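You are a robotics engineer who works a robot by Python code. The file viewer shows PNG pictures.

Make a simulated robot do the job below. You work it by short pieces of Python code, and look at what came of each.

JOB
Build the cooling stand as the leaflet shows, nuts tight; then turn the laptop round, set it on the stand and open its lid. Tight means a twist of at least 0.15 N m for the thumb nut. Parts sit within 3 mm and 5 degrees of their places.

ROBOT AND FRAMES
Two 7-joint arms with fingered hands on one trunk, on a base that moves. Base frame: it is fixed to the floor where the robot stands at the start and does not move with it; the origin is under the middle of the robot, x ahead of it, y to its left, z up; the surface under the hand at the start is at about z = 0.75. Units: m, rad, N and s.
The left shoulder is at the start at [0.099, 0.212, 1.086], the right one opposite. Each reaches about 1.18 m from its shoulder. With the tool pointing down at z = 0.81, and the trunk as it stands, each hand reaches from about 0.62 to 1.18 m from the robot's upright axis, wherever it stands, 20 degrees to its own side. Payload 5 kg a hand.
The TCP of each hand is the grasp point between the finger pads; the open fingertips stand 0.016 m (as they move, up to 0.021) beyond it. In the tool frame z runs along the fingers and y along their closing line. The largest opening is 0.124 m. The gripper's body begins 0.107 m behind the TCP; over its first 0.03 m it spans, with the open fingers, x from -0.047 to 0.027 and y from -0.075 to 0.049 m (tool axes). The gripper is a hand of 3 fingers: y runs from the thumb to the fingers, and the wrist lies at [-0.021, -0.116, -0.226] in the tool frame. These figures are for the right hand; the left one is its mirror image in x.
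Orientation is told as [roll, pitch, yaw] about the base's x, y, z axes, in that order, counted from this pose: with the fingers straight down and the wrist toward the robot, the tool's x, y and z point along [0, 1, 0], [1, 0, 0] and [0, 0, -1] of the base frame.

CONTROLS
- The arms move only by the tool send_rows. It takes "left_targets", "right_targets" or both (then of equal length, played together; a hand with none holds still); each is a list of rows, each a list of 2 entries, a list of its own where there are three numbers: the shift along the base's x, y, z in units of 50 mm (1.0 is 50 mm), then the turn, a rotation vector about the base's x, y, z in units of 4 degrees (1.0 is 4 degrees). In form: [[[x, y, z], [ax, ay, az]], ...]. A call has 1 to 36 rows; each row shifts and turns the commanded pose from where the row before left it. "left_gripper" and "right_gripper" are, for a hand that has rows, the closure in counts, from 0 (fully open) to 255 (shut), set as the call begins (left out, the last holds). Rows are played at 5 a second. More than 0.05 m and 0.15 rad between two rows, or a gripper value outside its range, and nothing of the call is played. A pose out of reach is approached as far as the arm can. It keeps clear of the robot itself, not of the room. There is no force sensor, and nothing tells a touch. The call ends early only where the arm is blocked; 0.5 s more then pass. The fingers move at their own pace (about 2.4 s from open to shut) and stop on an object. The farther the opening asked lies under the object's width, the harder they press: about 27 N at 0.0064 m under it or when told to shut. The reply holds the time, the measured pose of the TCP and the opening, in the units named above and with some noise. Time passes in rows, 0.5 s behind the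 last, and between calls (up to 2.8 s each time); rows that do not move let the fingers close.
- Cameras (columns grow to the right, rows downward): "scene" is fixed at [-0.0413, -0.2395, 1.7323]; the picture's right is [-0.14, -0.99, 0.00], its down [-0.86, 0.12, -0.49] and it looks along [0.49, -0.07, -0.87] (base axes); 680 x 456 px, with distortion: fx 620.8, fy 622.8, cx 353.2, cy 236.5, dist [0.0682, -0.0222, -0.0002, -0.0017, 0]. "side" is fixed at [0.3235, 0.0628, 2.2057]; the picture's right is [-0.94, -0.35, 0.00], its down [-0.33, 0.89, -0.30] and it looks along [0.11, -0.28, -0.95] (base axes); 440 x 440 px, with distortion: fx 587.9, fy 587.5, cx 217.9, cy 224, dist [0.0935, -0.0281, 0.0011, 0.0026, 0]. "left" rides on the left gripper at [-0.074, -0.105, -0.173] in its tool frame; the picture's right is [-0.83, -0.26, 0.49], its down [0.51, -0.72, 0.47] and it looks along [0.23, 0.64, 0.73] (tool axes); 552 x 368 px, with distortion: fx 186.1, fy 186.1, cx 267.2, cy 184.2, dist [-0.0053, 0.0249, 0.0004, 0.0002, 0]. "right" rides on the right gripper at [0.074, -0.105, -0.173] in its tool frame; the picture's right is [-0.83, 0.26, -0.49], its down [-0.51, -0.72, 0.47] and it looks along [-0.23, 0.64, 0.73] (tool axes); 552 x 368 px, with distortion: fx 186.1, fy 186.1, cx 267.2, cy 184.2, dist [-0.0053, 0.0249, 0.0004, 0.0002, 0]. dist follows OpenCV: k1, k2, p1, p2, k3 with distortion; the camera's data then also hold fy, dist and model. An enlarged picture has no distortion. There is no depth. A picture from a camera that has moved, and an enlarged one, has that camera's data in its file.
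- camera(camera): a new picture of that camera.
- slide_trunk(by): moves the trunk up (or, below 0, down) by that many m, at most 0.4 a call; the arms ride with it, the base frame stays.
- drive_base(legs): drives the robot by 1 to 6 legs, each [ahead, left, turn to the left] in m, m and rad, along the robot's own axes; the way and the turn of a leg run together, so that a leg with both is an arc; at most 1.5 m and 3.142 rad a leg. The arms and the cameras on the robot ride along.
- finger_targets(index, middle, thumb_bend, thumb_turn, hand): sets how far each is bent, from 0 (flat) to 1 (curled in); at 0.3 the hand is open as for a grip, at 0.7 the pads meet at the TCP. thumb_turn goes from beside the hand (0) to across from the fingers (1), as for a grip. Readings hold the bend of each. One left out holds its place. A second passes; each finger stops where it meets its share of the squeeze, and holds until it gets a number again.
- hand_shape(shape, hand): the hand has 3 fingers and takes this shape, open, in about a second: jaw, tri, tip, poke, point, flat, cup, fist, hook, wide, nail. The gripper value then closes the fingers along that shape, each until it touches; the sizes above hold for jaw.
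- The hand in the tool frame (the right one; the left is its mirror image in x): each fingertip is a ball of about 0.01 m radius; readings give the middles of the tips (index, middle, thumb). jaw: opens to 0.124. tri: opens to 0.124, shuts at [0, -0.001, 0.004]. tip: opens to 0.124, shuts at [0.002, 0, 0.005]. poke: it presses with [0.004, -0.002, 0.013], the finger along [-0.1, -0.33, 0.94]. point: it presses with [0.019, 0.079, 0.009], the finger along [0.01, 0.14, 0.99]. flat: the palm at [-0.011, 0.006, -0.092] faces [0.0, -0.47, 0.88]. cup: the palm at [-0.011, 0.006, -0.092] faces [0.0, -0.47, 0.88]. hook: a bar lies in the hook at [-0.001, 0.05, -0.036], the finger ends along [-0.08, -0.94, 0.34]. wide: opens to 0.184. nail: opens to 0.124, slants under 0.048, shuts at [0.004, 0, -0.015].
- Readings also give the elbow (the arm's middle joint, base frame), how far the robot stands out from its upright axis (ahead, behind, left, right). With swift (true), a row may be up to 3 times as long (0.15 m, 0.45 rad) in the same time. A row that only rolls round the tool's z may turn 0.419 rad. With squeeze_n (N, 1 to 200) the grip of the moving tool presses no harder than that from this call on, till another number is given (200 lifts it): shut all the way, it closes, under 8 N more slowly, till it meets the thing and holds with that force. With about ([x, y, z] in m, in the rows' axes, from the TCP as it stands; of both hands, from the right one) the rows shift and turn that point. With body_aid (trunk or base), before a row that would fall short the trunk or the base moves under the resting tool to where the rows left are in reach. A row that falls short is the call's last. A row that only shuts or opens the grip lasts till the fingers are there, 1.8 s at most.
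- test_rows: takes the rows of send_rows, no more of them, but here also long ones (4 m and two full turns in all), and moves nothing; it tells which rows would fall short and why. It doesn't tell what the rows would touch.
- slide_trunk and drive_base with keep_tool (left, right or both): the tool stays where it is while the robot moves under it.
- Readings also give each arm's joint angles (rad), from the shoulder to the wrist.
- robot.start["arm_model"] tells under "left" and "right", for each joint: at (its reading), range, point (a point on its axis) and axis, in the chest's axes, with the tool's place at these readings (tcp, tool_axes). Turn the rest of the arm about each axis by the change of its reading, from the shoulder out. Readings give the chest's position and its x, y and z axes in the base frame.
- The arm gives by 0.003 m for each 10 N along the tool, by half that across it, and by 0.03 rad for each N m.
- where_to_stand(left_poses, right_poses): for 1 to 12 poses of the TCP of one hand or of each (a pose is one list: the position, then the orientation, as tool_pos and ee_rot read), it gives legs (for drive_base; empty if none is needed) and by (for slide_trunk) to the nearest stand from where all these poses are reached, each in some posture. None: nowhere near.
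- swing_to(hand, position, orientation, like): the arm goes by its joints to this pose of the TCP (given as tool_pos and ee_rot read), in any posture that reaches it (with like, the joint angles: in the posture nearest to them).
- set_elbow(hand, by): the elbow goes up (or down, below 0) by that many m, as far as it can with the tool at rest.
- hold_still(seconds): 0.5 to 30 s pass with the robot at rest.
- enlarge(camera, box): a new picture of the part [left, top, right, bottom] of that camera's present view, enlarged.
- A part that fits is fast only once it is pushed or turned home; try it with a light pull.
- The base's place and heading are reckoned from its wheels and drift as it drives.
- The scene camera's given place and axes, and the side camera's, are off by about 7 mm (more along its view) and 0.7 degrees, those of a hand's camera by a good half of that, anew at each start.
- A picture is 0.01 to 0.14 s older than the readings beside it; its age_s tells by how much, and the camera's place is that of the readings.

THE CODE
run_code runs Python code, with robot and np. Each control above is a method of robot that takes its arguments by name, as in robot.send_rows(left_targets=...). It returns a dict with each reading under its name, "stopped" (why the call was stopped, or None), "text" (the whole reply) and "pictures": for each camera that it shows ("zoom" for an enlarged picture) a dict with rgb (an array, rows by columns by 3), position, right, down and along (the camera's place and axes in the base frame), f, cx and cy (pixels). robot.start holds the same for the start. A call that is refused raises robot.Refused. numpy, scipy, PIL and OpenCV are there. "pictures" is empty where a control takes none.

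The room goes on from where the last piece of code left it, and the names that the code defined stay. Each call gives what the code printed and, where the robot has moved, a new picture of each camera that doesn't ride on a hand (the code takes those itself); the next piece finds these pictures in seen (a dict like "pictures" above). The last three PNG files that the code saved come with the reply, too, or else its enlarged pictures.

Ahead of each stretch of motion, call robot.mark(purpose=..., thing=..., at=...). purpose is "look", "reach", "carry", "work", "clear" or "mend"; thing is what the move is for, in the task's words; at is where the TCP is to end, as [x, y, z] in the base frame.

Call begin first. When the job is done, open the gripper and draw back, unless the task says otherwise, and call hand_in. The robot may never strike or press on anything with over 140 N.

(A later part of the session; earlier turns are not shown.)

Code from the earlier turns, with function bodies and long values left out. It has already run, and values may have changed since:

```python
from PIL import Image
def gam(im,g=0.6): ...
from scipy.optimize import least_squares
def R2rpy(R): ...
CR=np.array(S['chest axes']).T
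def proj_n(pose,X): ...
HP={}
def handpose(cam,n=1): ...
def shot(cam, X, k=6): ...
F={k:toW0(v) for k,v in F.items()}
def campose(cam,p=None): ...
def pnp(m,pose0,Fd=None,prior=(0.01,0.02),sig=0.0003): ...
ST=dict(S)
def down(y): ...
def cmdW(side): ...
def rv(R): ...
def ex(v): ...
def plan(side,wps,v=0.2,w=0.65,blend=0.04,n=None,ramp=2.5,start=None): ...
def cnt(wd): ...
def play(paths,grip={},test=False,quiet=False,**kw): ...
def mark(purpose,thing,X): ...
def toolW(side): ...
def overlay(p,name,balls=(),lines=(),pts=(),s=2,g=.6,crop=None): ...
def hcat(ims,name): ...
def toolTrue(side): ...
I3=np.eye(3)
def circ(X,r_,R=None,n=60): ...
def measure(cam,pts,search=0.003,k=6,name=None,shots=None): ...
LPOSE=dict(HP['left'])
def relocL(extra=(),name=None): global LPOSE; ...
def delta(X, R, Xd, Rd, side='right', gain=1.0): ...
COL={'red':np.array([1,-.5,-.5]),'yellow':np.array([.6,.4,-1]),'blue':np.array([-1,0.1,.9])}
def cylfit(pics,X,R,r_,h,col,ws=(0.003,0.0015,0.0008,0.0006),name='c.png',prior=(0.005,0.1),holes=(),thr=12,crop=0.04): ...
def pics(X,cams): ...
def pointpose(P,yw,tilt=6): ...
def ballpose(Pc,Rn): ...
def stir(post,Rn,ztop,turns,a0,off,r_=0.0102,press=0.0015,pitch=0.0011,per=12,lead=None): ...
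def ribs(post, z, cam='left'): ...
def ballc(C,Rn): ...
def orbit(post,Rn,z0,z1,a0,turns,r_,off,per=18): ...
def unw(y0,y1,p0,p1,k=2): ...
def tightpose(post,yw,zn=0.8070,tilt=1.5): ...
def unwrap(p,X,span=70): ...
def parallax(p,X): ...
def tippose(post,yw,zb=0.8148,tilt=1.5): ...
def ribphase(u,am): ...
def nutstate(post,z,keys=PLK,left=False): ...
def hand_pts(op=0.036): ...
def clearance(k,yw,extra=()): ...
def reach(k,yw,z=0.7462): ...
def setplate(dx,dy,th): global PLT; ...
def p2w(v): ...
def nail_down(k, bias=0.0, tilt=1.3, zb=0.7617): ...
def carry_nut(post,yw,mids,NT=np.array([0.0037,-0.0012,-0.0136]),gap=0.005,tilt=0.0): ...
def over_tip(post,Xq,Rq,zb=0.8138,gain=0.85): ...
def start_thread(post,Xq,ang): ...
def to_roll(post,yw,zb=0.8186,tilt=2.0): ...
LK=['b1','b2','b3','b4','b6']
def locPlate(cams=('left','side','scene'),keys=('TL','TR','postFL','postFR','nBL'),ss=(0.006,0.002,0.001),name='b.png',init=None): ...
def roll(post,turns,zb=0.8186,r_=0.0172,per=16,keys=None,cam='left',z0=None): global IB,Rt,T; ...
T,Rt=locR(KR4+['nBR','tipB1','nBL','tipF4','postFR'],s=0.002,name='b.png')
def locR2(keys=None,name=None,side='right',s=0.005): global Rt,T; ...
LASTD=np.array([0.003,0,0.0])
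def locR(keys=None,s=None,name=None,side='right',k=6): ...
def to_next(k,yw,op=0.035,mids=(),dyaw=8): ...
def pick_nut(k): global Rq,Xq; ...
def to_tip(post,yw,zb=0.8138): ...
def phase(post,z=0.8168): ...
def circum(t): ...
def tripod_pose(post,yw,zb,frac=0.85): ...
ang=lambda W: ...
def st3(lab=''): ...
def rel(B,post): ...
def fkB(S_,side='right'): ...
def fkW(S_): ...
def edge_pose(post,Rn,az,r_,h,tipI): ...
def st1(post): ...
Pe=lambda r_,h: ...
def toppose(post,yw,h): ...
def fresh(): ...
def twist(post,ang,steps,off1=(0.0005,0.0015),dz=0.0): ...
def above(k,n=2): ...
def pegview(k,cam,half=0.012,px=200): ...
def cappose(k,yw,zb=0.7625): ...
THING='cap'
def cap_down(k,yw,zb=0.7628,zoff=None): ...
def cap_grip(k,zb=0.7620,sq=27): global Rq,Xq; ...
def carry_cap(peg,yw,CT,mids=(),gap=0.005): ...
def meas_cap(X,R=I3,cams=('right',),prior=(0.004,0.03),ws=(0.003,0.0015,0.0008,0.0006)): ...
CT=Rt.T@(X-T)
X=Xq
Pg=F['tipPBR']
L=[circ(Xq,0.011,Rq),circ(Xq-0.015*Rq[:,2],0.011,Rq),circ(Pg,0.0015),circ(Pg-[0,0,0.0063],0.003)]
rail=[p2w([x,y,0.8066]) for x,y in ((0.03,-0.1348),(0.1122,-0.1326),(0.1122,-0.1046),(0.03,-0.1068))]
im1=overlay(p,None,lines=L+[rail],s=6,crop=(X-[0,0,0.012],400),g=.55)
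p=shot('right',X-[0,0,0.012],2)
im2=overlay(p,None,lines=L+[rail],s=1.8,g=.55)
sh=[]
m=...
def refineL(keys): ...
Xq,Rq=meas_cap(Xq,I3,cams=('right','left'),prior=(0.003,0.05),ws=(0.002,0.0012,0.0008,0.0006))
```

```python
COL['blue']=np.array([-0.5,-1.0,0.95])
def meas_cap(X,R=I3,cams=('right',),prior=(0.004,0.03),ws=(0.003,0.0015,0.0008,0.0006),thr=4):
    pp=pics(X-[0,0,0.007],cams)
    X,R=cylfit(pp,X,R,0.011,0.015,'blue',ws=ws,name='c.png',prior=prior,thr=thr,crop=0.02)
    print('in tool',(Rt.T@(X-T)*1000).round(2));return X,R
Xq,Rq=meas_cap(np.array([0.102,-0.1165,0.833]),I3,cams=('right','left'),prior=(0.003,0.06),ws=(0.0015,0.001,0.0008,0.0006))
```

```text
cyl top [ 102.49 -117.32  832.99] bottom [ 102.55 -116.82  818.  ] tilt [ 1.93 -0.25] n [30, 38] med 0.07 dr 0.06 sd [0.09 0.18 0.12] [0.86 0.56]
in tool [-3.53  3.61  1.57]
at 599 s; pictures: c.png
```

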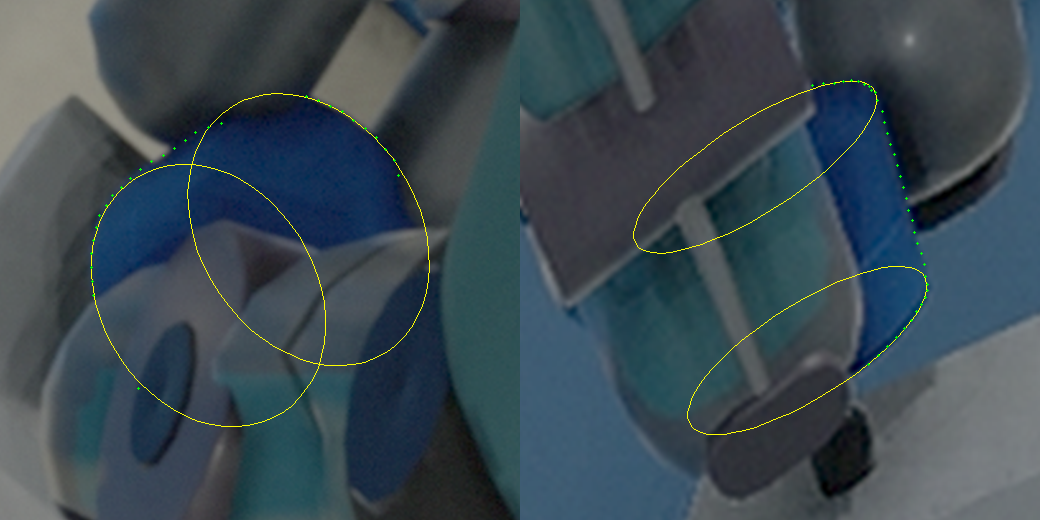

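```python
def cap_on(peg,Xq,Rq,zb=0.8066,gain=0.8,level=0.6):
    global CT,CR
    CT=Rt.T@(Xq-T);CR=Rt.T@Rq
    Rd=ex(rv(Rq)*(1-level))
    Tn,Rn=delta(Xq-0.015*Rq[:,2],Rq,np.r_[F[peg][:2],0.8150],Rd,gain=gain)
    mark('carry',THING,Tn+[0,0,zb-0.815])
    p1=plan('right',[(Tn,Rn)],v=0.02,w=0.12)
    p2=plan('right',[(Tn+[0,0,zb-0.815],Rn)],v=0.018,start=p1[-1],ramp=1.2)
    play({'right':p1+p2});print(ST['right_fingertips'],ST['right_bend'])
def locK(keys,s=0.003):
    # hand camera pose from named landmarks, starting from the last offset
    global T,Rt
    handpose('right');po0=campose('right',HP['right']);T0=toolW('right')[0];sh=[]
    def mk(x): R=ex(x[3:]);return T0+R@(po0[0]-T0)+x[:3],R@po0[1]
    x=np.r_[LASTD,0,0,0]
    for s2 in (s,0.001):
        HP['right']['Wpose']=mk(x)
        for p_ in sh: p_['hp']=dict(HP['right'])
        m=measure('right',{q:F[q] for q in keys},s2,shots=sh)
        ks=list(m);X=np.array([F[q] for q in ks]);n=np.array([m[q]['n'] for q in ks])
        f=lambda x:(proj_n(mk(x),X)-n)*np.linalg.norm(X-po0[0],axis=1)[:,None]/0.00012
        x=least_squares(lambda x:np.r_[f(x).ravel(),x[:3]/0.002,x[3:]/0.002],x,loss='cauchy',f_scale=2,x_scale=0.001).x
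    e=dict(zip(ks,(np.linalg.norm(f(x),axis=1)*0.12).round(2).tolist()));LASTD[:]=x[:3]
    HP['right']['Wpose']=mk(x);T,Rt=toolTrue('right');c=cmdW('right')
    print('locK',e,'true-enc',(x*1000).round(2));print('  true',(T*1000).round(2),np.degrees(R2rpy(Rt)).round(2),'true-cmd',((T-c[0])*1000).round(2))
cap_on('tipPBR',Xq,Rq)
relocL();refineL(['nBL','nFL','nFR','nBR']);locK(['tipB4','tipF4','nFR','tipB3'])
Xq,Rq=meas_cap(T+Rt@CT,Rt@CR,cams=('right','left'),prior=(0.003,0.06),ws=(0.002,0.001,0.0008,0.0006))
```

```text
t 600.7
right W [ 102.2 -114.5  825.1] rpy [ -0.1  -1.  -75.1] err [-1.8 -1.2  2.2] [ 0.19 -0.27 -0.1 ] w 0.0111 q [1.642, 0.565, -1.616, 1.682, 0.846, -1.906, 2.429]
[[0.0094, 0.0142, 0.0039], [-0.0157, 0.0149, 0.0037], [0.0009, -0.0131, 0.0025]] [0.67, 0.67, 0.67, 1.0]
left [-0.2   0.12 -0.06  0.08  0.23  0.09] {'b1': 0.02, 'b2': 0.02, 'b3': 0.06, 'b4': 0.07, 'b6': 0.06}
leftfit [-0.05 -0.1   0.31  0.7  -0.1  -0.07] {'b1': 0.01, 'b2': 0.02, 'b3': 0.08, 'b4': 0.08, 'b6': 0.05, 'nBL': 0.23, 'nFL': 0.06, 'nBR': 0.04}
locK {'tipB4': 0.13, 'tipF4': 0.03, 'nFR': 0.09, 'tipB3': 0.05} true-enc [ 2.77 -0.13 -0.78 -1.08  1.21 -0.4 ]
  true [ 104.27 -113.47  824.63] [ -0.28  -1.04 -75.28] true-cmd [ 0.22 -0.16  1.67]
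cyl top [ 101.46 -117.38  823.05] bottom [ 101.94 -117.35  808.06] tilt [ 0.13 -1.86] n [28, 37] med 0.06 dr -0.06 sd [0.1  0.18 0.16] [1.19 0.6 ]
in tool [-3.7   3.03  1.66]
at 601 s; pictures: scene, side, b.png, c.png
```

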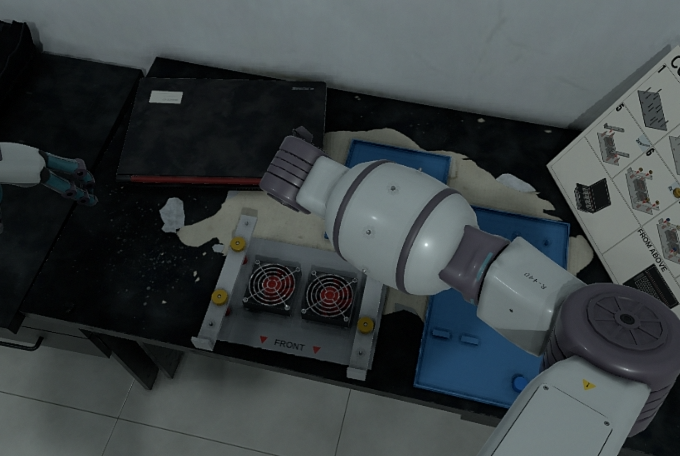

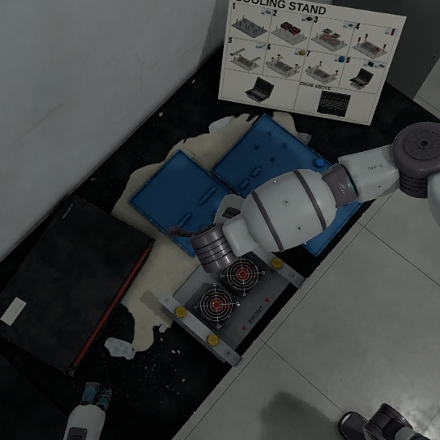

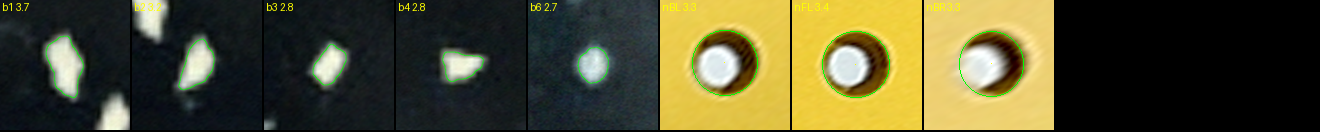

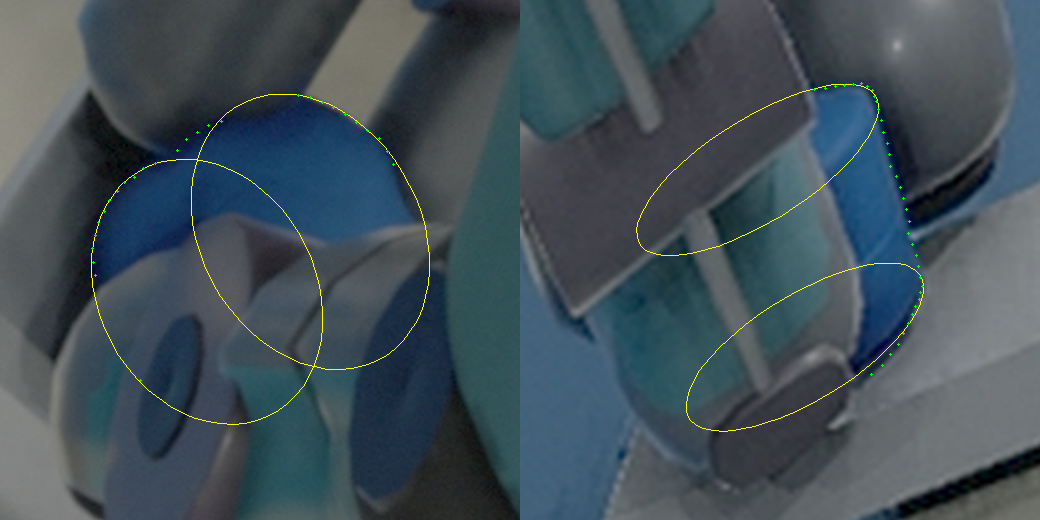

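```python
def cap_state(keys,X=None,lk=('nBL','nFL','nFR','nBR'),cams=('right','left')):
    global Xq,Rq
    if 'left' in cams: relocL();refineL(lk)
    locK(keys) if keys else locR2()
    Xq,Rq=meas_cap(T+Rt@CT if X is None else X,I3,cams=cams,prior=(0.003,0.04),ws=(0.002,0.001,0.0008,0.0006))
c=cmdW('right');mark('work',THING,T-[0,0,0.0015])
play({'right':[(c[0]-[0,0,h],c[1]) for h in (0.003,0.006,0.0085)]});print(ST['right_fingertips'],ST['right_bend'])
KBR=['tipB4','tipF4','nFR','tipB3'];cap_state(KBR)
```

```text
t 601.5
right W [ 102.4 -114.5  824.3] rpy [  0.   -1.2 -75.3] err [-1.6 -1.2  9.9] [ 0.01 -0.5  -0.32] w 0.011 q [1.637, 0.562, -1.614, 1.676, 0.84, -1.904, 2.429]
[[0.0093, 0.0137, 0.0046], [-0.016, 0.0142, 0.0038], [0.0009, -0.0131, 0.0025]] [0.68, 0.68, 0.67, 1.0]
left [-0.98  0.19  0.52 -0.1  -0.02  0.06] {'b1': 0.02, 'b2': 0.02, 'b3': 0.02, 'b4': 0.02, 'b6': 0.1}
leftfit [-0.42 -0.22  0.28  1.04 -1.11 -0.02] {'b1': 0.02, 'b2': 0.02, 'b3': 0.08, 'b4': 0.08, 'b6': 0.06, 'nBL': 0.16, 'nFL': 0.06, 'nFR': 0.05, 'nBR': 0.03}
locK {'tipB4': 0.38, 'tipF4': 0.43, 'nFR': 1.97, 'tipB3': 2.79} true-enc [ 1.15  1.05  0.18 -0.66 -0.85  0.15]
  true [ 102.83 -113.09  821.6 ] [ -0.06  -1.23 -75.29] true-cmd [-1.22  0.22  7.14]
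cyl top [ 100.81 -115.23  823.06] bottom [ 101.36 -115.14  808.08] tilt [ 0.38 -2.11] n [14, 37] med 0.07 dr -0.25 sd [0.14 0.25 0.17] [1.23 0.68]
in tool [-2.5   1.59 -1.43]
at 602 s; pictures: scene, side, b.png, c.png
```

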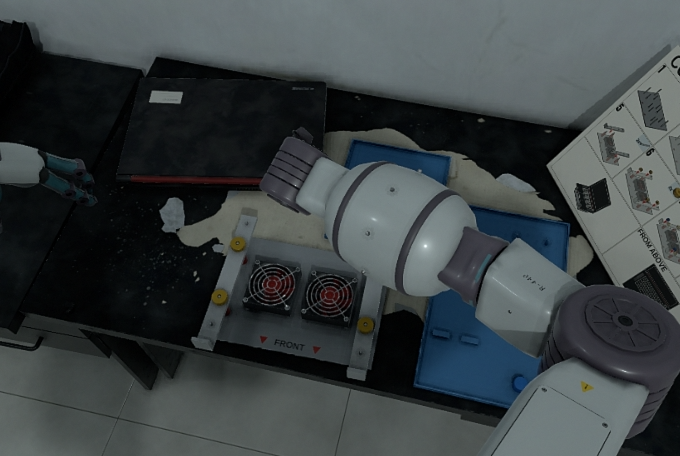

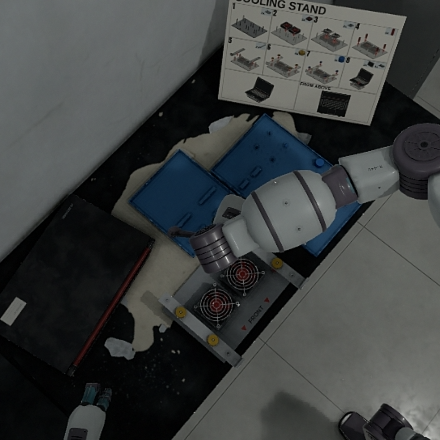

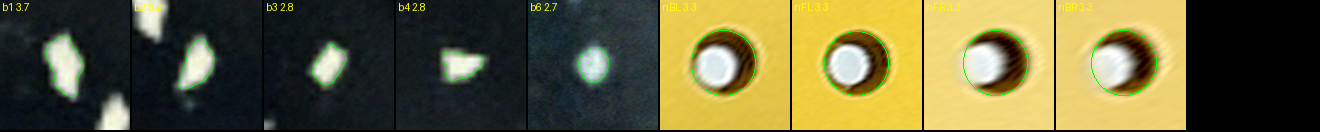

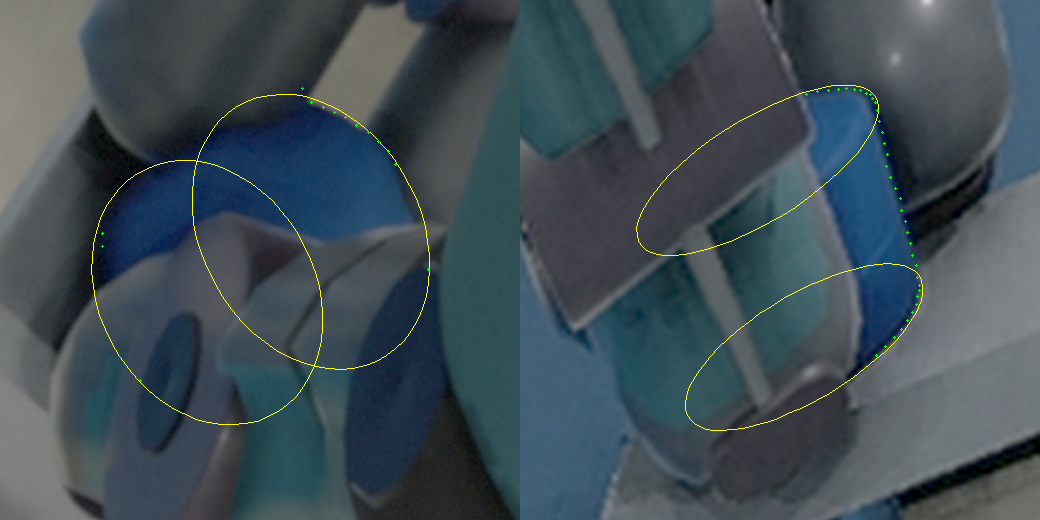

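```python
def locK(keys,s=0.005):
    global T,Rt
    handpose('right');po0=campose('right',HP['right']);T0=toolW('right')[0];sh=[]
    def mk(x): R=ex(x[3:]);return T0+R@(po0[0]-T0)+x[:3],R@po0[1]
    x=np.r_[0.0015,-0.0005,-0.0005,0,0,0]
    for s2,kk in ((s,[k for k in keys if k[0] in 'nTb']),(0.0018,keys),(0.0008,keys)):
        HP['right']['Wpose']=mk(x)
        for p_ in sh: p_['hp']=dict(HP['right'])
        m=measure('right',{q:F[q] for q in kk},s2,shots=sh)
        ks=list(m);X=np.array([F[q] for q in ks]);n=np.array([m[q]['n'] for q in ks])
        f=lambda x:(proj_n(mk(x),X)-n)*np.linalg.norm(X-po0[0],axis=1)[:,None]/0.00012
        g=lambda x:np.r_[f(x).ravel(),(x[:3]-[0.0015,-0.0005,-0.0005])/0.0015,x[3:]/0.002]
        if s2==s: x=least_squares(g,x,x_scale=0.001).x
        else: x=least_squares(g,x,loss='cauchy',f_scale=3,x_scale=0.001).x
    e=dict(zip(ks,(np.linalg.norm(f(x),axis=1)*0.12).round(2).tolist()));LASTD[:]=x[:3]
    HP['right']['Wpose']=mk(x);T,Rt=toolTrue('right');c=cmdW('right')
    print('locK',e,'true-enc',(x*1000).round(2));print('  true',(T*1000).round(2),np.degrees(R2rpy(Rt)).round(2),'true-cmd',((T-c[0])*1000).round(2))
cap_state(KBR,X=np.array([0.1017,-0.1172,0.8225]))
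```

```text
left [-0.04  0.07  0.06 -0.06 -0.   -0.01] {'b1': 0.03, 'b2': 0.02, 'b3': 0.02, 'b4': 0.06, 'b6': 0.08}
leftfit [-0.43 -0.32  0.11  0.98 -1.27  0.08] {'b1': 0.01, 'b2': 0.02, 'b3': 0.07, 'b4': 0.07, 'b6': 0.08, 'nBL': 0.17, 'nFL': 0.06, 'nFR': 0.12, 'nBR': 0.05}
locK {'tipB4': 0.07, 'tipF4': 0.03, 'nFR': 0.06, 'tipB3': 0.04} true-enc [ 2.92  0.56  1.21 -1.03  1.42 -0.75]
  true [ 104.6  -113.59  822.62] [ -0.19  -1.22 -75.34] true-cmd [ 0.55 -0.27  8.17]
cyl top [ 101.73 -117.35  822.13] bottom [ 102.13 -117.23  807.14] tilt [ 0.45 -1.54] n [25, 37] med 0.08 dr -0.20 sd [0.1  0.23 0.16] [0.96 0.61]
in tool [-3.73  2.9   0.56]
at 602 s; pictures: b.png, c.png
```

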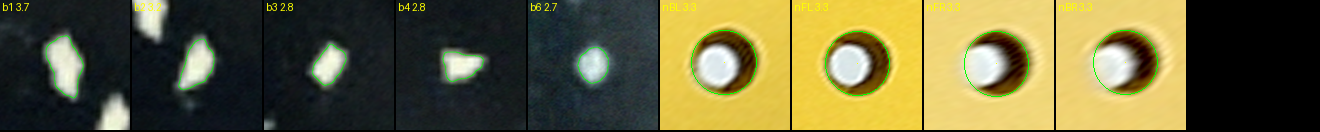

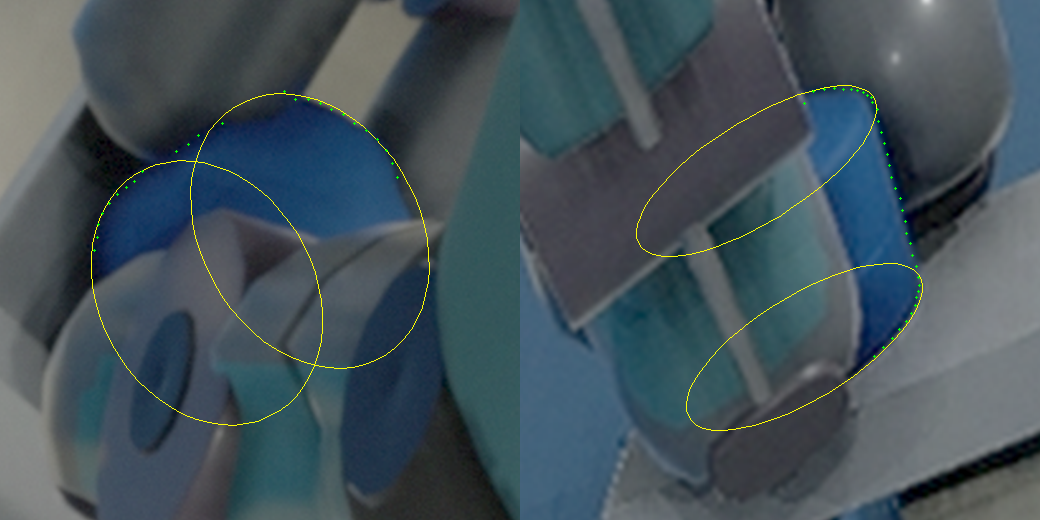

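```python
c=cmdW('right');zc=T[2];mark('work',THING,T+[0,0,0.001])
play({'right':[(np.r_[c[0][:2],z],c[1]) for z in (zc-0.003,zc+0.0015,zc+0.004)]});print(ST['right_fingertips'],ST['right_bend'])
cap_state(KBR,X=np.array([0.1017,-0.1172,0.8235]),lk=('nBL','nFL'))
p=shot('left',np.array([0.08,-0.118,0.81]),6)
rail=[p2w([x,y,0.8068]) for x,y in ((0.03,-0.1348),(0.1122,-0.1326),(0.1122,-0.1046),(0.03,-0.1068))]
overlay(p,None,lines=[rail,circ(F['nBR'],0.0125),circ(F['tipPBR']-[0,0,0.0061],0.011)],s=5,crop=(np.array([0.08,-0.118,0.81]),450),g=.55).save('a.png')
```

```text
t 602.6
right W [ 101.7 -114.2  828.6] rpy [ -0.1  -1.  -75. ] err [-2.4 -0.9  2. ] [ 0.19 -0.27 -0.04] w 0.0107 q [1.639, 0.567, -1.606, 1.688, 0.843, -1.913, 2.428]
[[0.0093, 0.0137, 0.0046], [-0.016, 0.0142, 0.0038], [0.0009, -0.0131, 0.0025]] [0.68, 0.68, 0.67, 1.0]
left [ 1.5  -0.15  0.16 -0.25 -0.06  0.03] {'b1': 0.03, 'b2': 0.02, 'b3': 0.04, 'b4': 0.08, 'b6': 0.06}
leftfit [ 0.05  0.08  0.17  0.3  -0.14 -0.67] {'b1': 0.02, 'b2': 0.03, 'b3': 0.1, 'b4': 0.09, 'b6': 0.03, 'nBL': 0.2, 'nFL': 0.03}
locK {'tipB4': 0.11, 'tipF4': 0.03, 'nFR': 0.11, 'tipB3': 0.07} true-enc [ 2.42 -0.31 -0.31 -1.62  1.39 -3.26]
  true [ 104.06 -113.36  827.16] [ -0.3   -1.1  -75.25] true-cmd [ 0.01 -0.05  0.53]
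cyl top [ 101.17 -116.99  826.04] bottom [ 101.66 -116.05  811.08] tilt [ 3.6  -1.86] n [27, 39] med 0.10 dr 0.15 sd [0.12 0.19 0.13] [0.91 0.66]
in tool [-3.71  2.76  1.19]
at 603 s; pictures: scene, side, b.png, c.png, a.png
```

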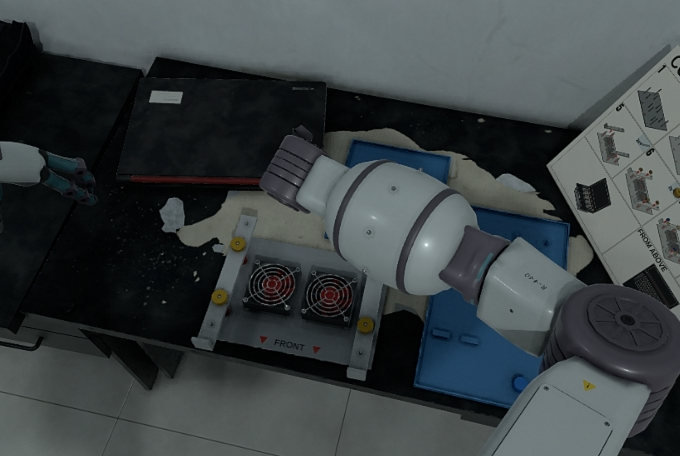

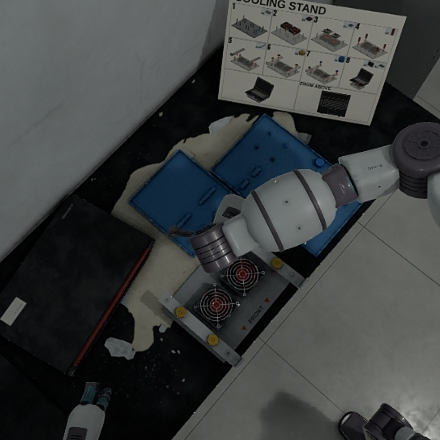

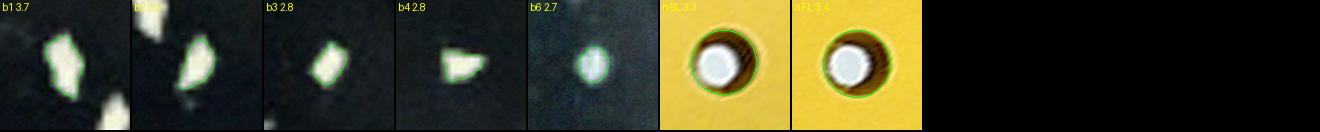

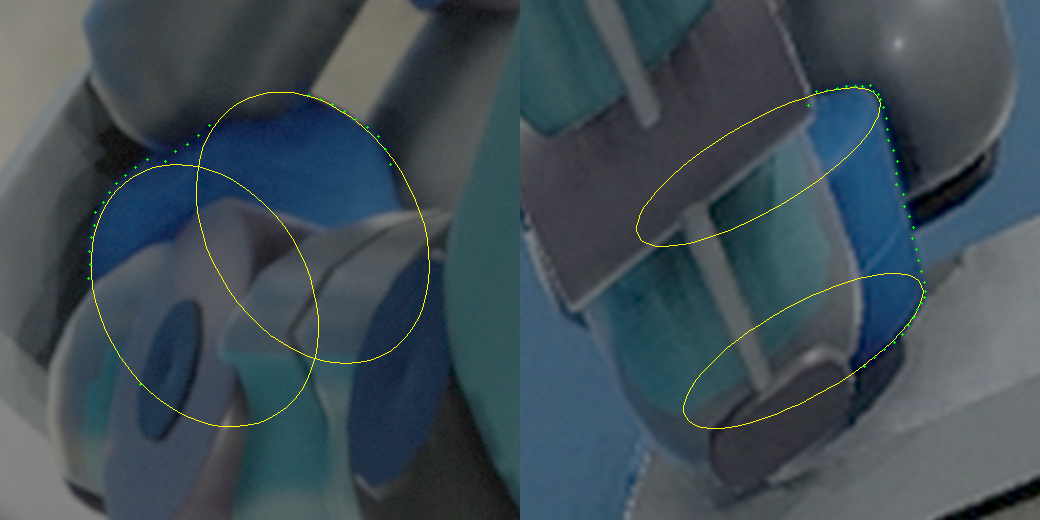

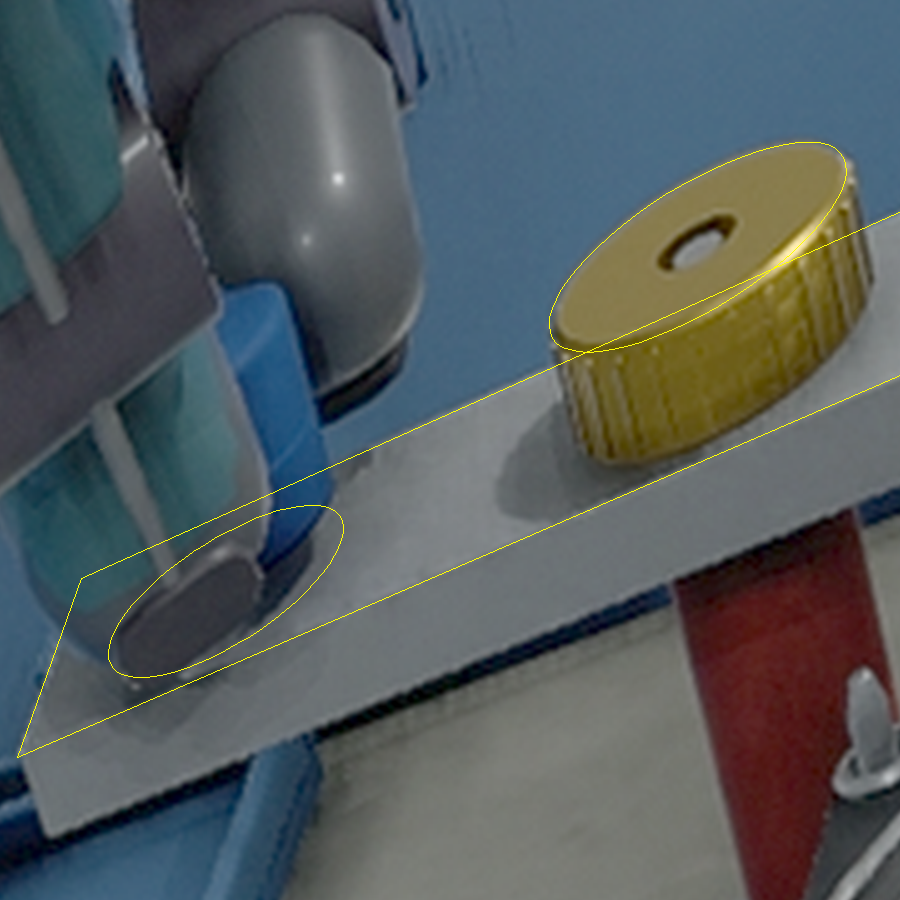

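```python
r=robot.enlarge(camera='side',box=[300,42,360,92]);a=r['pictures']['zoom']['rgb']
r=robot.enlarge(camera='side',box=[225,35,300,90]);b=r['pictures']['zoom']['rgb']
r=robot.enlarge(camera='side',box=[260,0,400,60]);c_=r['pictures']['zoom']['rgb']
up=lambda a,s:Image.fromarray(gam(np.asarray(a),0.6)).resize((int(a.shape[1]*s),int(a.shape[0]*s)),Image.LANCZOS)
hcat([up(a,1.9),up(b,1.9)],'a.png');up(c_,2.6).save('b.png')
```

```text
at 603 s; pictures: a.png, b.png
```

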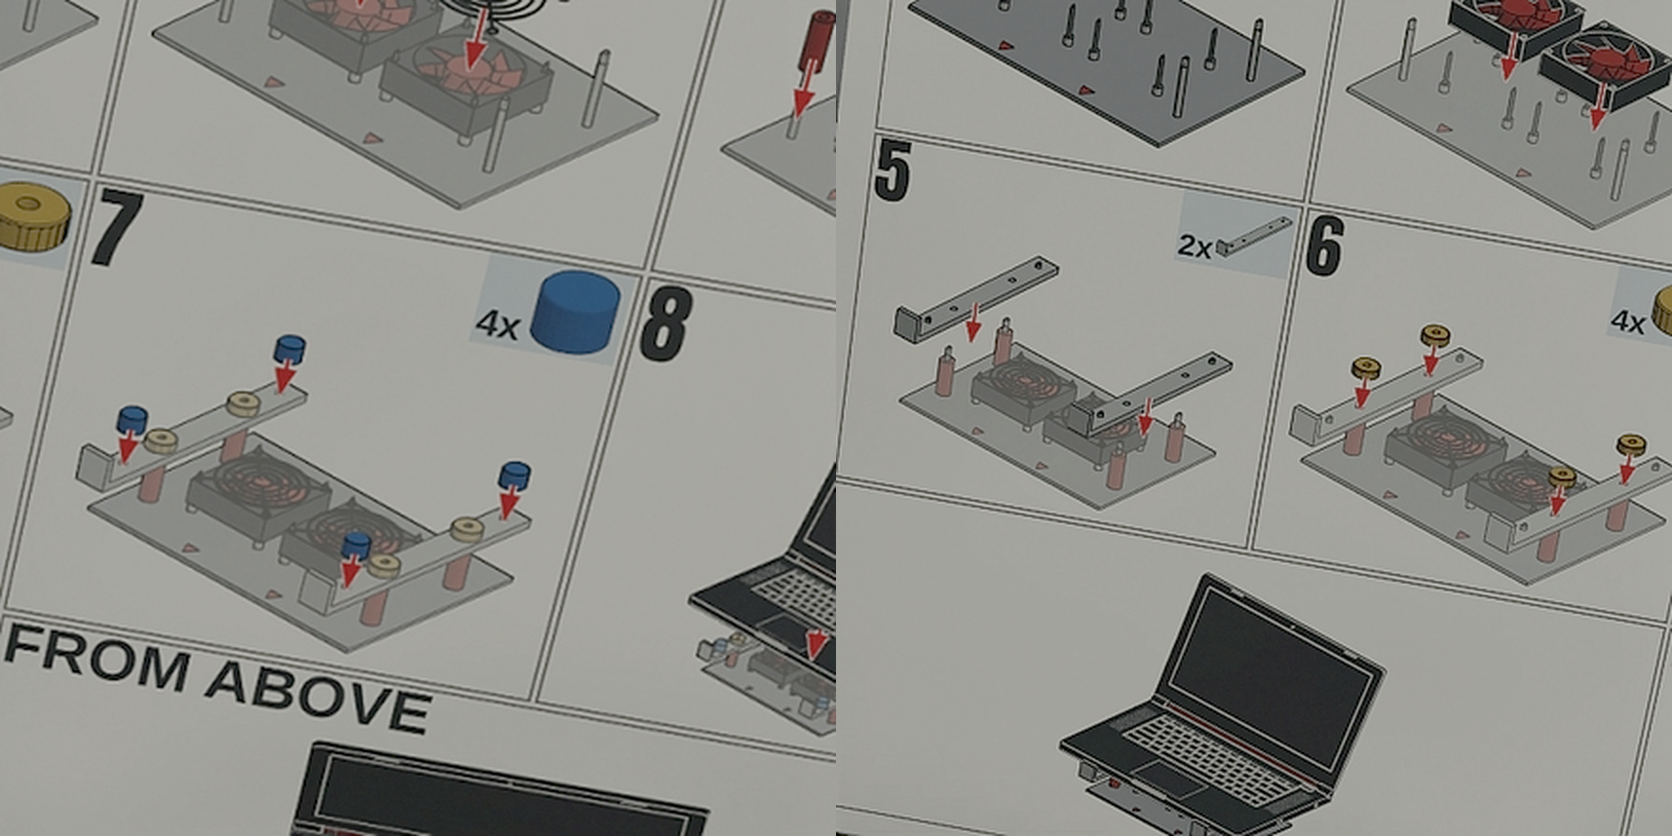

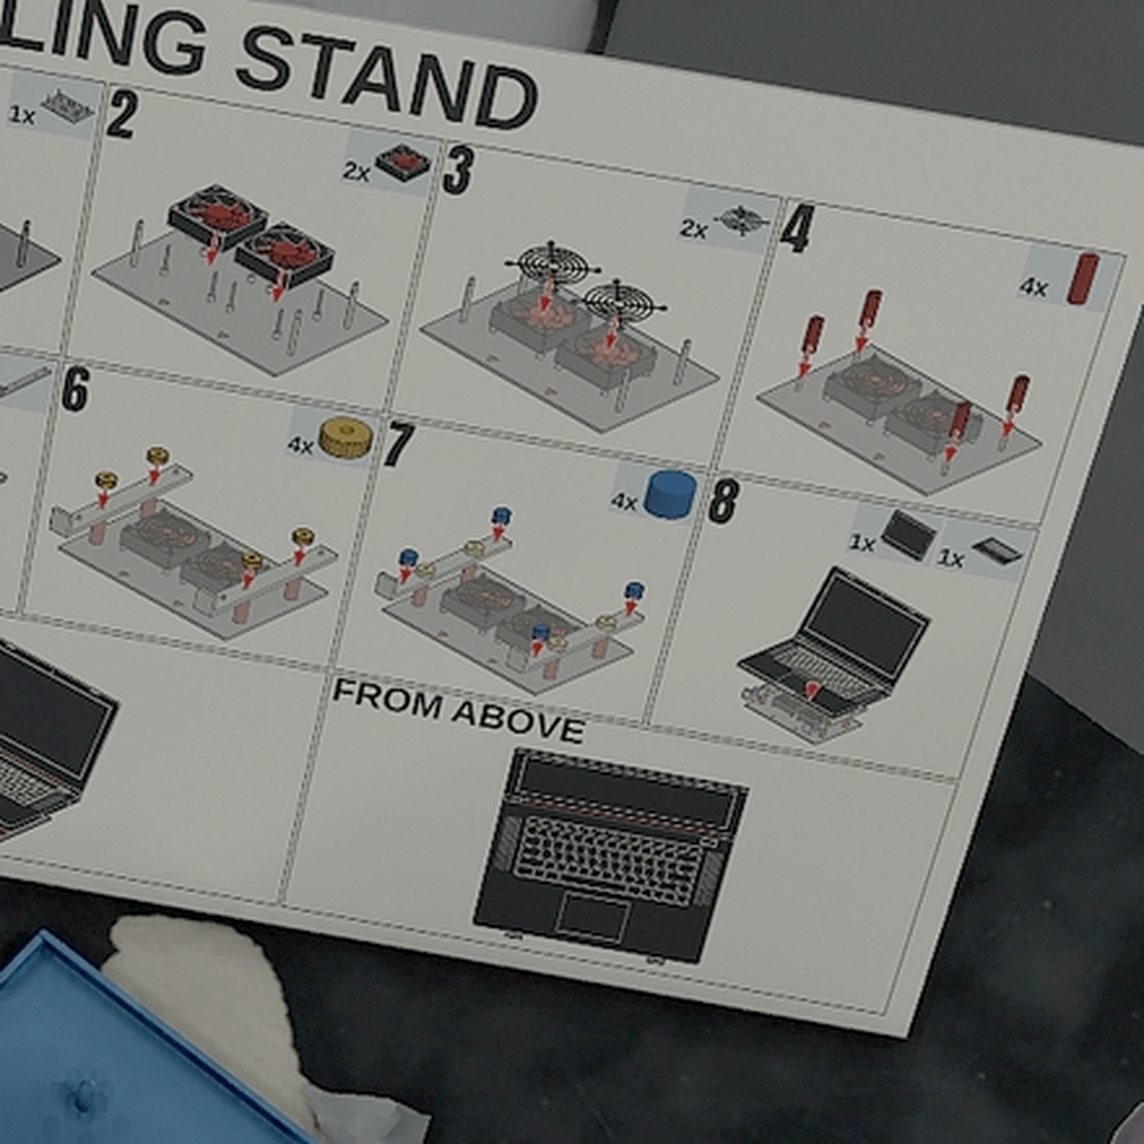

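```python
c=cmdW('right');mark('work',THING,np.r_[c[0][:2],0.8235])
play({'right':[(np.r_[c[0][:2],z],c[1]) for z in (0.8305,0.8335,0.8335,0.8305,0.827,0.8235,0.8215)]});print(ST['right_fingertips'])
def top_press(X,Rn,P=0.018,zrel=None):
    # let go, rise, close the fingertips over the cap and press on its top
    c=cmdW('right');TCc=np.array([-0.0035,-0.0005,0.004])
    G=np.r_[X[:2],0.8219+0.0102]-Rn@TCc
    mark('work',THING,G)
    z0=c[0][2]
    play({'right':[(c[0]+[0,0,0.001],c[1]),(c[0]+[0,0,0.003],c[1]),((c[0]+G)/2+[0,0,0.002],Rn),(G+[0,0,0.004],Rn)]},grip={'right':cnt(0.024)},quiet=True)
    play({'right':[(G+[0,0,h],Rn) for h in (0.004,0.004,0.004,0.003,-0.002,-0.010,-P)]},grip={'right':255},squeeze_n=20)
    print(ST['right_fingertips'],ST['right_bend'])
top_press(F['tipPBR'],down(np.radians(-75)))
locK(KBR);B=T+np.array(ST['right_fingertips'])@Rt.T;print((B*1000).round(1))
relocL();refineL(('nBL','nFL','nFR','nBR'))
Xq,Rq=meas_cap(np.r_[F['tipPBR'][:2],0.8219],I3,cams=('right','left'),prior=(np.array([0.0005,0.0005,0.003]),0.03),ws=(0.002,0.001,0.0008,0.0006))
```

```text
t 604.5
right W [ 102.2 -114.5  824.5] rpy [ -0.1  -1.  -75. ] err [-1.8 -1.2  3. ] [ 0.19 -0.27 -0.04] w 0.0117 q [1.639, 0.565, -1.616, 1.679, 0.845, -1.902, 2.429]
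[[0.0076, 0.0147, 0.0046], [-0.016, 0.0142, 0.0038], [0.0008, -0.0134, 0.0031]]
t 608.5
right W [ 103.8 -114.8  838.9] rpy [  0.8   0.2 -75.1] err [-1.7  1.8 20.8] [ 0.39 -0.77 -0.1 ] w 0.0003 q [1.637, 0.581, -1.585, 1.691, 0.843, -1.897, 2.416]
[[0.0089, 0.009, 0.0048], [-0.0158, 0.0056, 0.0029], [-0.002, -0.0022, 0.0015]] [0.7, 0.71, 0.7, 1.0]
locK {'tipB4': 0.35, 'tipF4': 0.23, 'nFR': 0.12, 'tipB3': 1.83} true-enc [ 3.99  1.18 -0.09 -1.   -1.29  0.  ]
  true [ 107.87 -113.4   839.23] [  0.89   0.16 -75.04] true-cmd [ 2.42  3.19 21.13]
[[ 118.9 -119.8  834.5]
 [  94.1 -122.9  836.1]
 [ 105.4 -111.8  837.7]]
left [-3.37  0.76  0.01  0.07  0.05  0.14] {'b1': 0.02, 'b2': 0.01, 'b3': 0.03, 'b4': 0.14, 'b6': 0.18}
leftfit [-0.48 -0.35 -0.17  0.67 -1.83 -0.11] {'b1': 0.02, 'b2': 0.02, 'b3': 0.06, 'b4': 0.05, 'b6': 0.07, 'nBL': 0.2, 'nFL': 0.03, 'nFR': 0.16, 'nBR': 0.05}
cyl top [ 102.62 -118.11  821.45] bottom [ 102.58 -117.71  806.46] tilt [1.52 0.16] n [42, 67] med 0.12 dr -0.06 sd [0.09 0.2  0.14] [0.93 0.46]
in tool [-6.56  3.24 17.67]
at 608 s; pictures: scene, side, b.png, c.png
```

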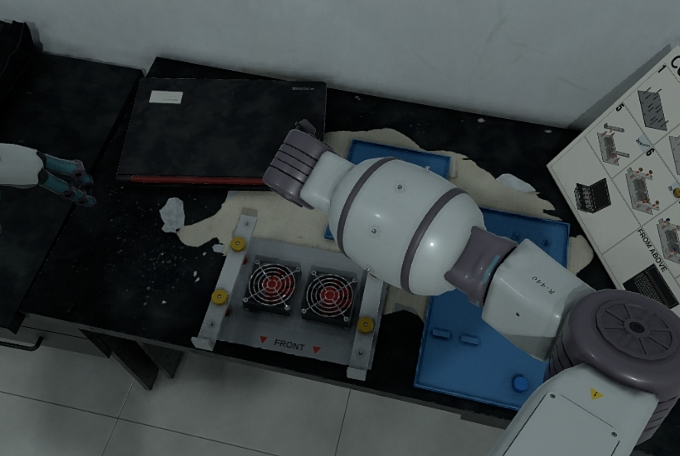

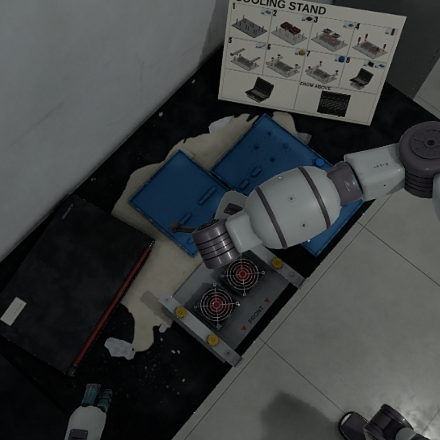

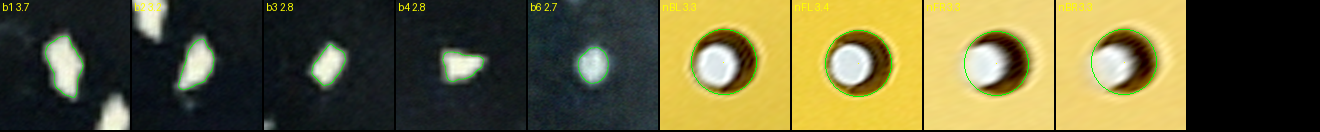

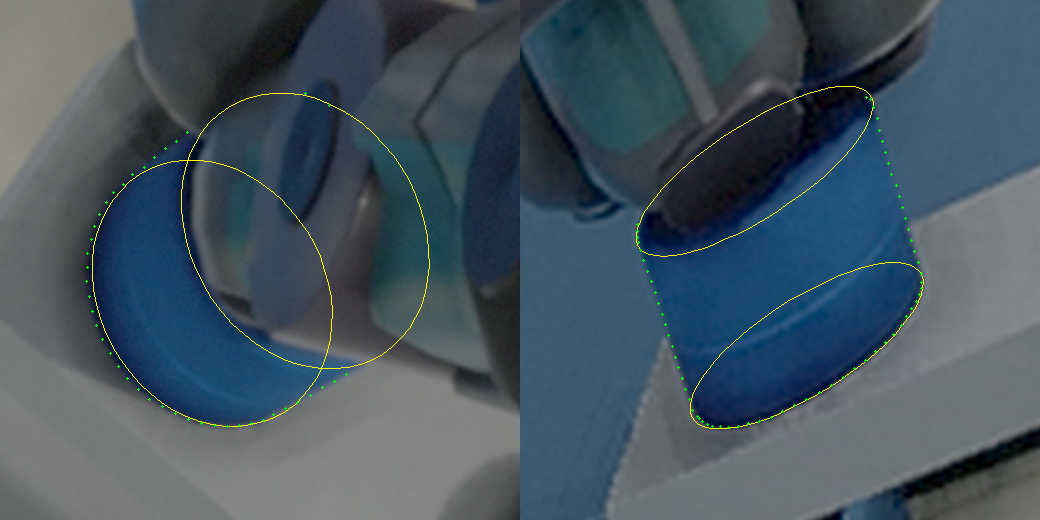

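```python
c=cmdW('right');Rn=down(np.radians(-75));JC=np.array([-0.0036,0.003,0.0042])
G=np.r_[F['tipPBR'][:2],0.8185]-Rn@JC
mark('work',THING,G)
play({'right':[(c[0]+[0,0,h],Rn) for h in (0.008,0.017,0.024)]},quiet=True)
play({'right':[(G+[0,0,h],Rn) for h in (0.019,0.018,0.016,0.010,0.004,0,-0.001)]},grip={'right':cnt(0.026)},quiet=True)
locK(KBR);B=T+np.array(ST['right_fingertips'])@Rt.T;print((B*1000).round(1),circum(B))
Xq,Rq=meas_cap(np.r_[F['tipPBR'][:2],0.8219],I3,cams=('right',),prior=(np.array([0.0005,0.0005,0.003]),0.02),ws=(0.002,0.001,0.0008,0.0006))
```

```text
locK {'tipB4': 0.1, 'tipF4': 0.04, 'nFR': 0.06, 'tipB3': 0.05} true-enc [ 3.34 -0.13  0.27 -1.14  1.47 -0.5 ]
  true [ 104.96 -113.9   822.19] [  0.13   0.   -75.25] true-cmd [ 0.31 -0.72  0.49]
[[ 120.3 -132.6  817. ]
 [  95.7 -140.6  816.3]
 [  99.6  -91.1  818.2]] (array([ 0.1013, -0.1162,  0.8172]), np.float64(0.02511796560392364))
cyl top [ 102.21 -117.13  821.35] bottom [ 102.03 -118.65  806.42] tilt [-5.81  0.72] n [51] med 0.08 dr -0.03 sd [0.19 0.5  0.73] [2.44 0.91]
in tool [-3.48  2.42  0.83]
at 612 s; pictures: scene, side, c.png
```

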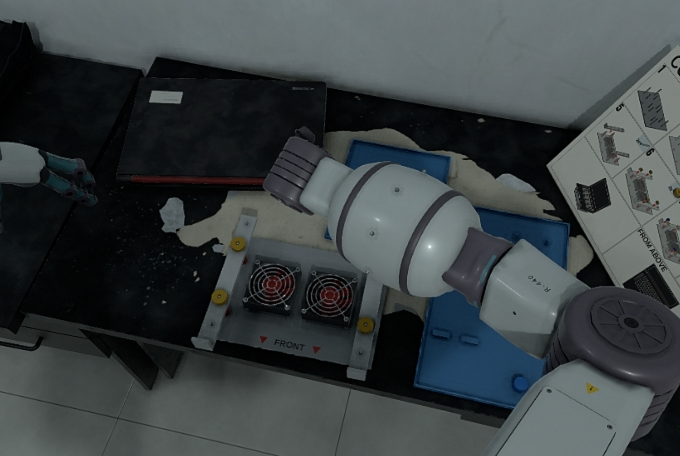

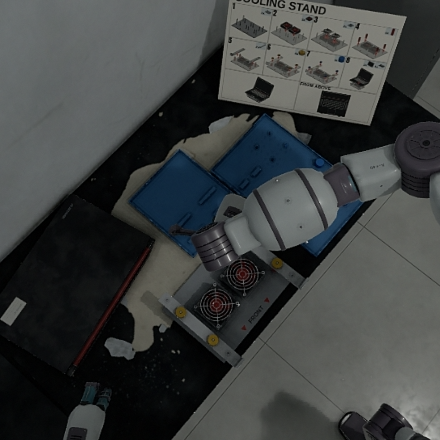

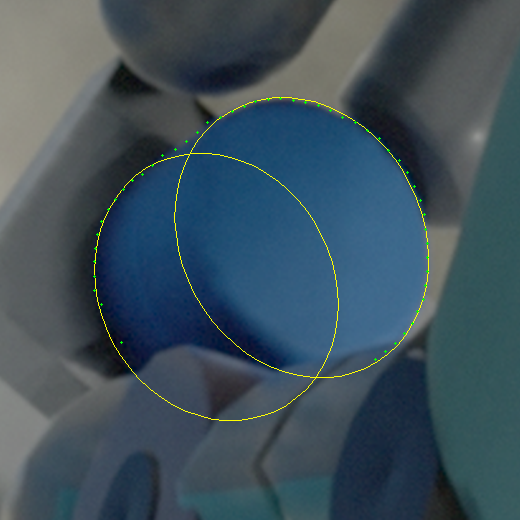

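```python
c=cmdW('right');d=np.array([0.0003,-0.0003,0.001])
play({'right':[(c[0]+d,c[1])]*3},grip={'right':255},squeeze_n=8);print(ST['right_fingertips'],ST['right_bend'])
locK(KBR);T0_=T.copy()
c=cmdW('right');mark('work',THING,T+[0,0,0.002])
play({'right':[(c[0]+[0,0,h],c[1]) for h in (0.002,0.004)]});print(ST['right_fingertips'],ST['right_bend'])
cap_state(KBR,X=np.array([0.1019,-0.1172,0.8235]),lk=('nBL','nFL'));print((T-T0_)*1000)
p=shot('left',np.array([0.08,-0.118,0.81]),6)
overlay(p,None,lines=[rail,circ(F['nBR'],0.0125),circ(F['tipPBR']-[0,0,0.0061],0.011)],s=5,crop=(np.array([0.08,-0.118,0.81]),450),g=.55).save('a.png')
```

```text
t 612.7
right W [ 103.1 -114.5  824.4] rpy [  0.3  -0.1 -75.2] err [-1.9 -1.   1.7] [ 0.03 -0.33 -0.16] w 0.01 q [1.637, 0.574, -1.609, 1.686, 0.848, -1.888, 2.429]
[[0.0084, 0.0122, 0.0051], [-0.0161, 0.0134, 0.0048], [-0.0005, -0.0149, 0.003]] [0.68, 0.68, 0.66, 1.0]
locK {'tipB4': 0.08, 'tipF4': 0.04, 'nFR': 0.07, 'tipB3': 0.05} true-enc [ 2.89  0.38 -0.24 -1.29  0.99 -1.24]
  true [ 105.51 -114.08  823.73] [  0.16  -0.05 -75.23] true-cmd [ 0.56 -0.59  1.03]
t 613.6
right W [ 102.8 -114.8  827.6] rpy [  0.2  -0.1 -75.2] err [-2.2 -1.4  0.9] [ 0.   -0.22 -0.16] w 0.0083 q [1.641, 0.576, -1.606, 1.688, 0.85, -1.892, 2.428]
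[[0.0087, 0.0097, 0.0043], [-0.0161, 0.0134, 0.0048], [0.0018, -0.0134, 0.003]] [0.7, 0.68, 0.67, 1.0]
left [ 3.18 -0.66 -0.44  0.03  0.2  -0.08] {'b1': 0.01, 'b2': 0.02, 'b3': 0.09, 'b4': 0.2, 'b6': 0.02}
leftfit [ 0.13 -0.18 -0.06  0.34 -0.06 -0.42] {'b1': 0.01, 'b2': 0.01, 'b3': 0.08, 'b4': 0.08, 'b6': 0.04, 'nBL': 0.18, 'nFL': 0.02}
locK {'tipB4': 0.05, 'tipF4': 0.02, 'nFR': 0.03, 'tipB3': 0.05} true-enc [ 2.01 -0.34 -0.07 -0.9   1.05 -2.03]
  true [ 105.79 -114.13  826.16] [  0.11  -0.12 -75.21] true-cmd [ 0.84 -0.64 -0.54]
cyl top [ 101.54 -117.19  822.32] bottom [ 102.11 -117.09  807.33] tilt [ 0.39 -2.18] n [17, 41] med 0.06 dr -0.32 sd [0.11 0.19 0.12] [0.81 0.57]
in tool [-4.9   1.87  3.83]
[ 0.2796 -0.052   2.4202]
at 614 s; pictures: scene, side, b.png, c.png, a.png
```

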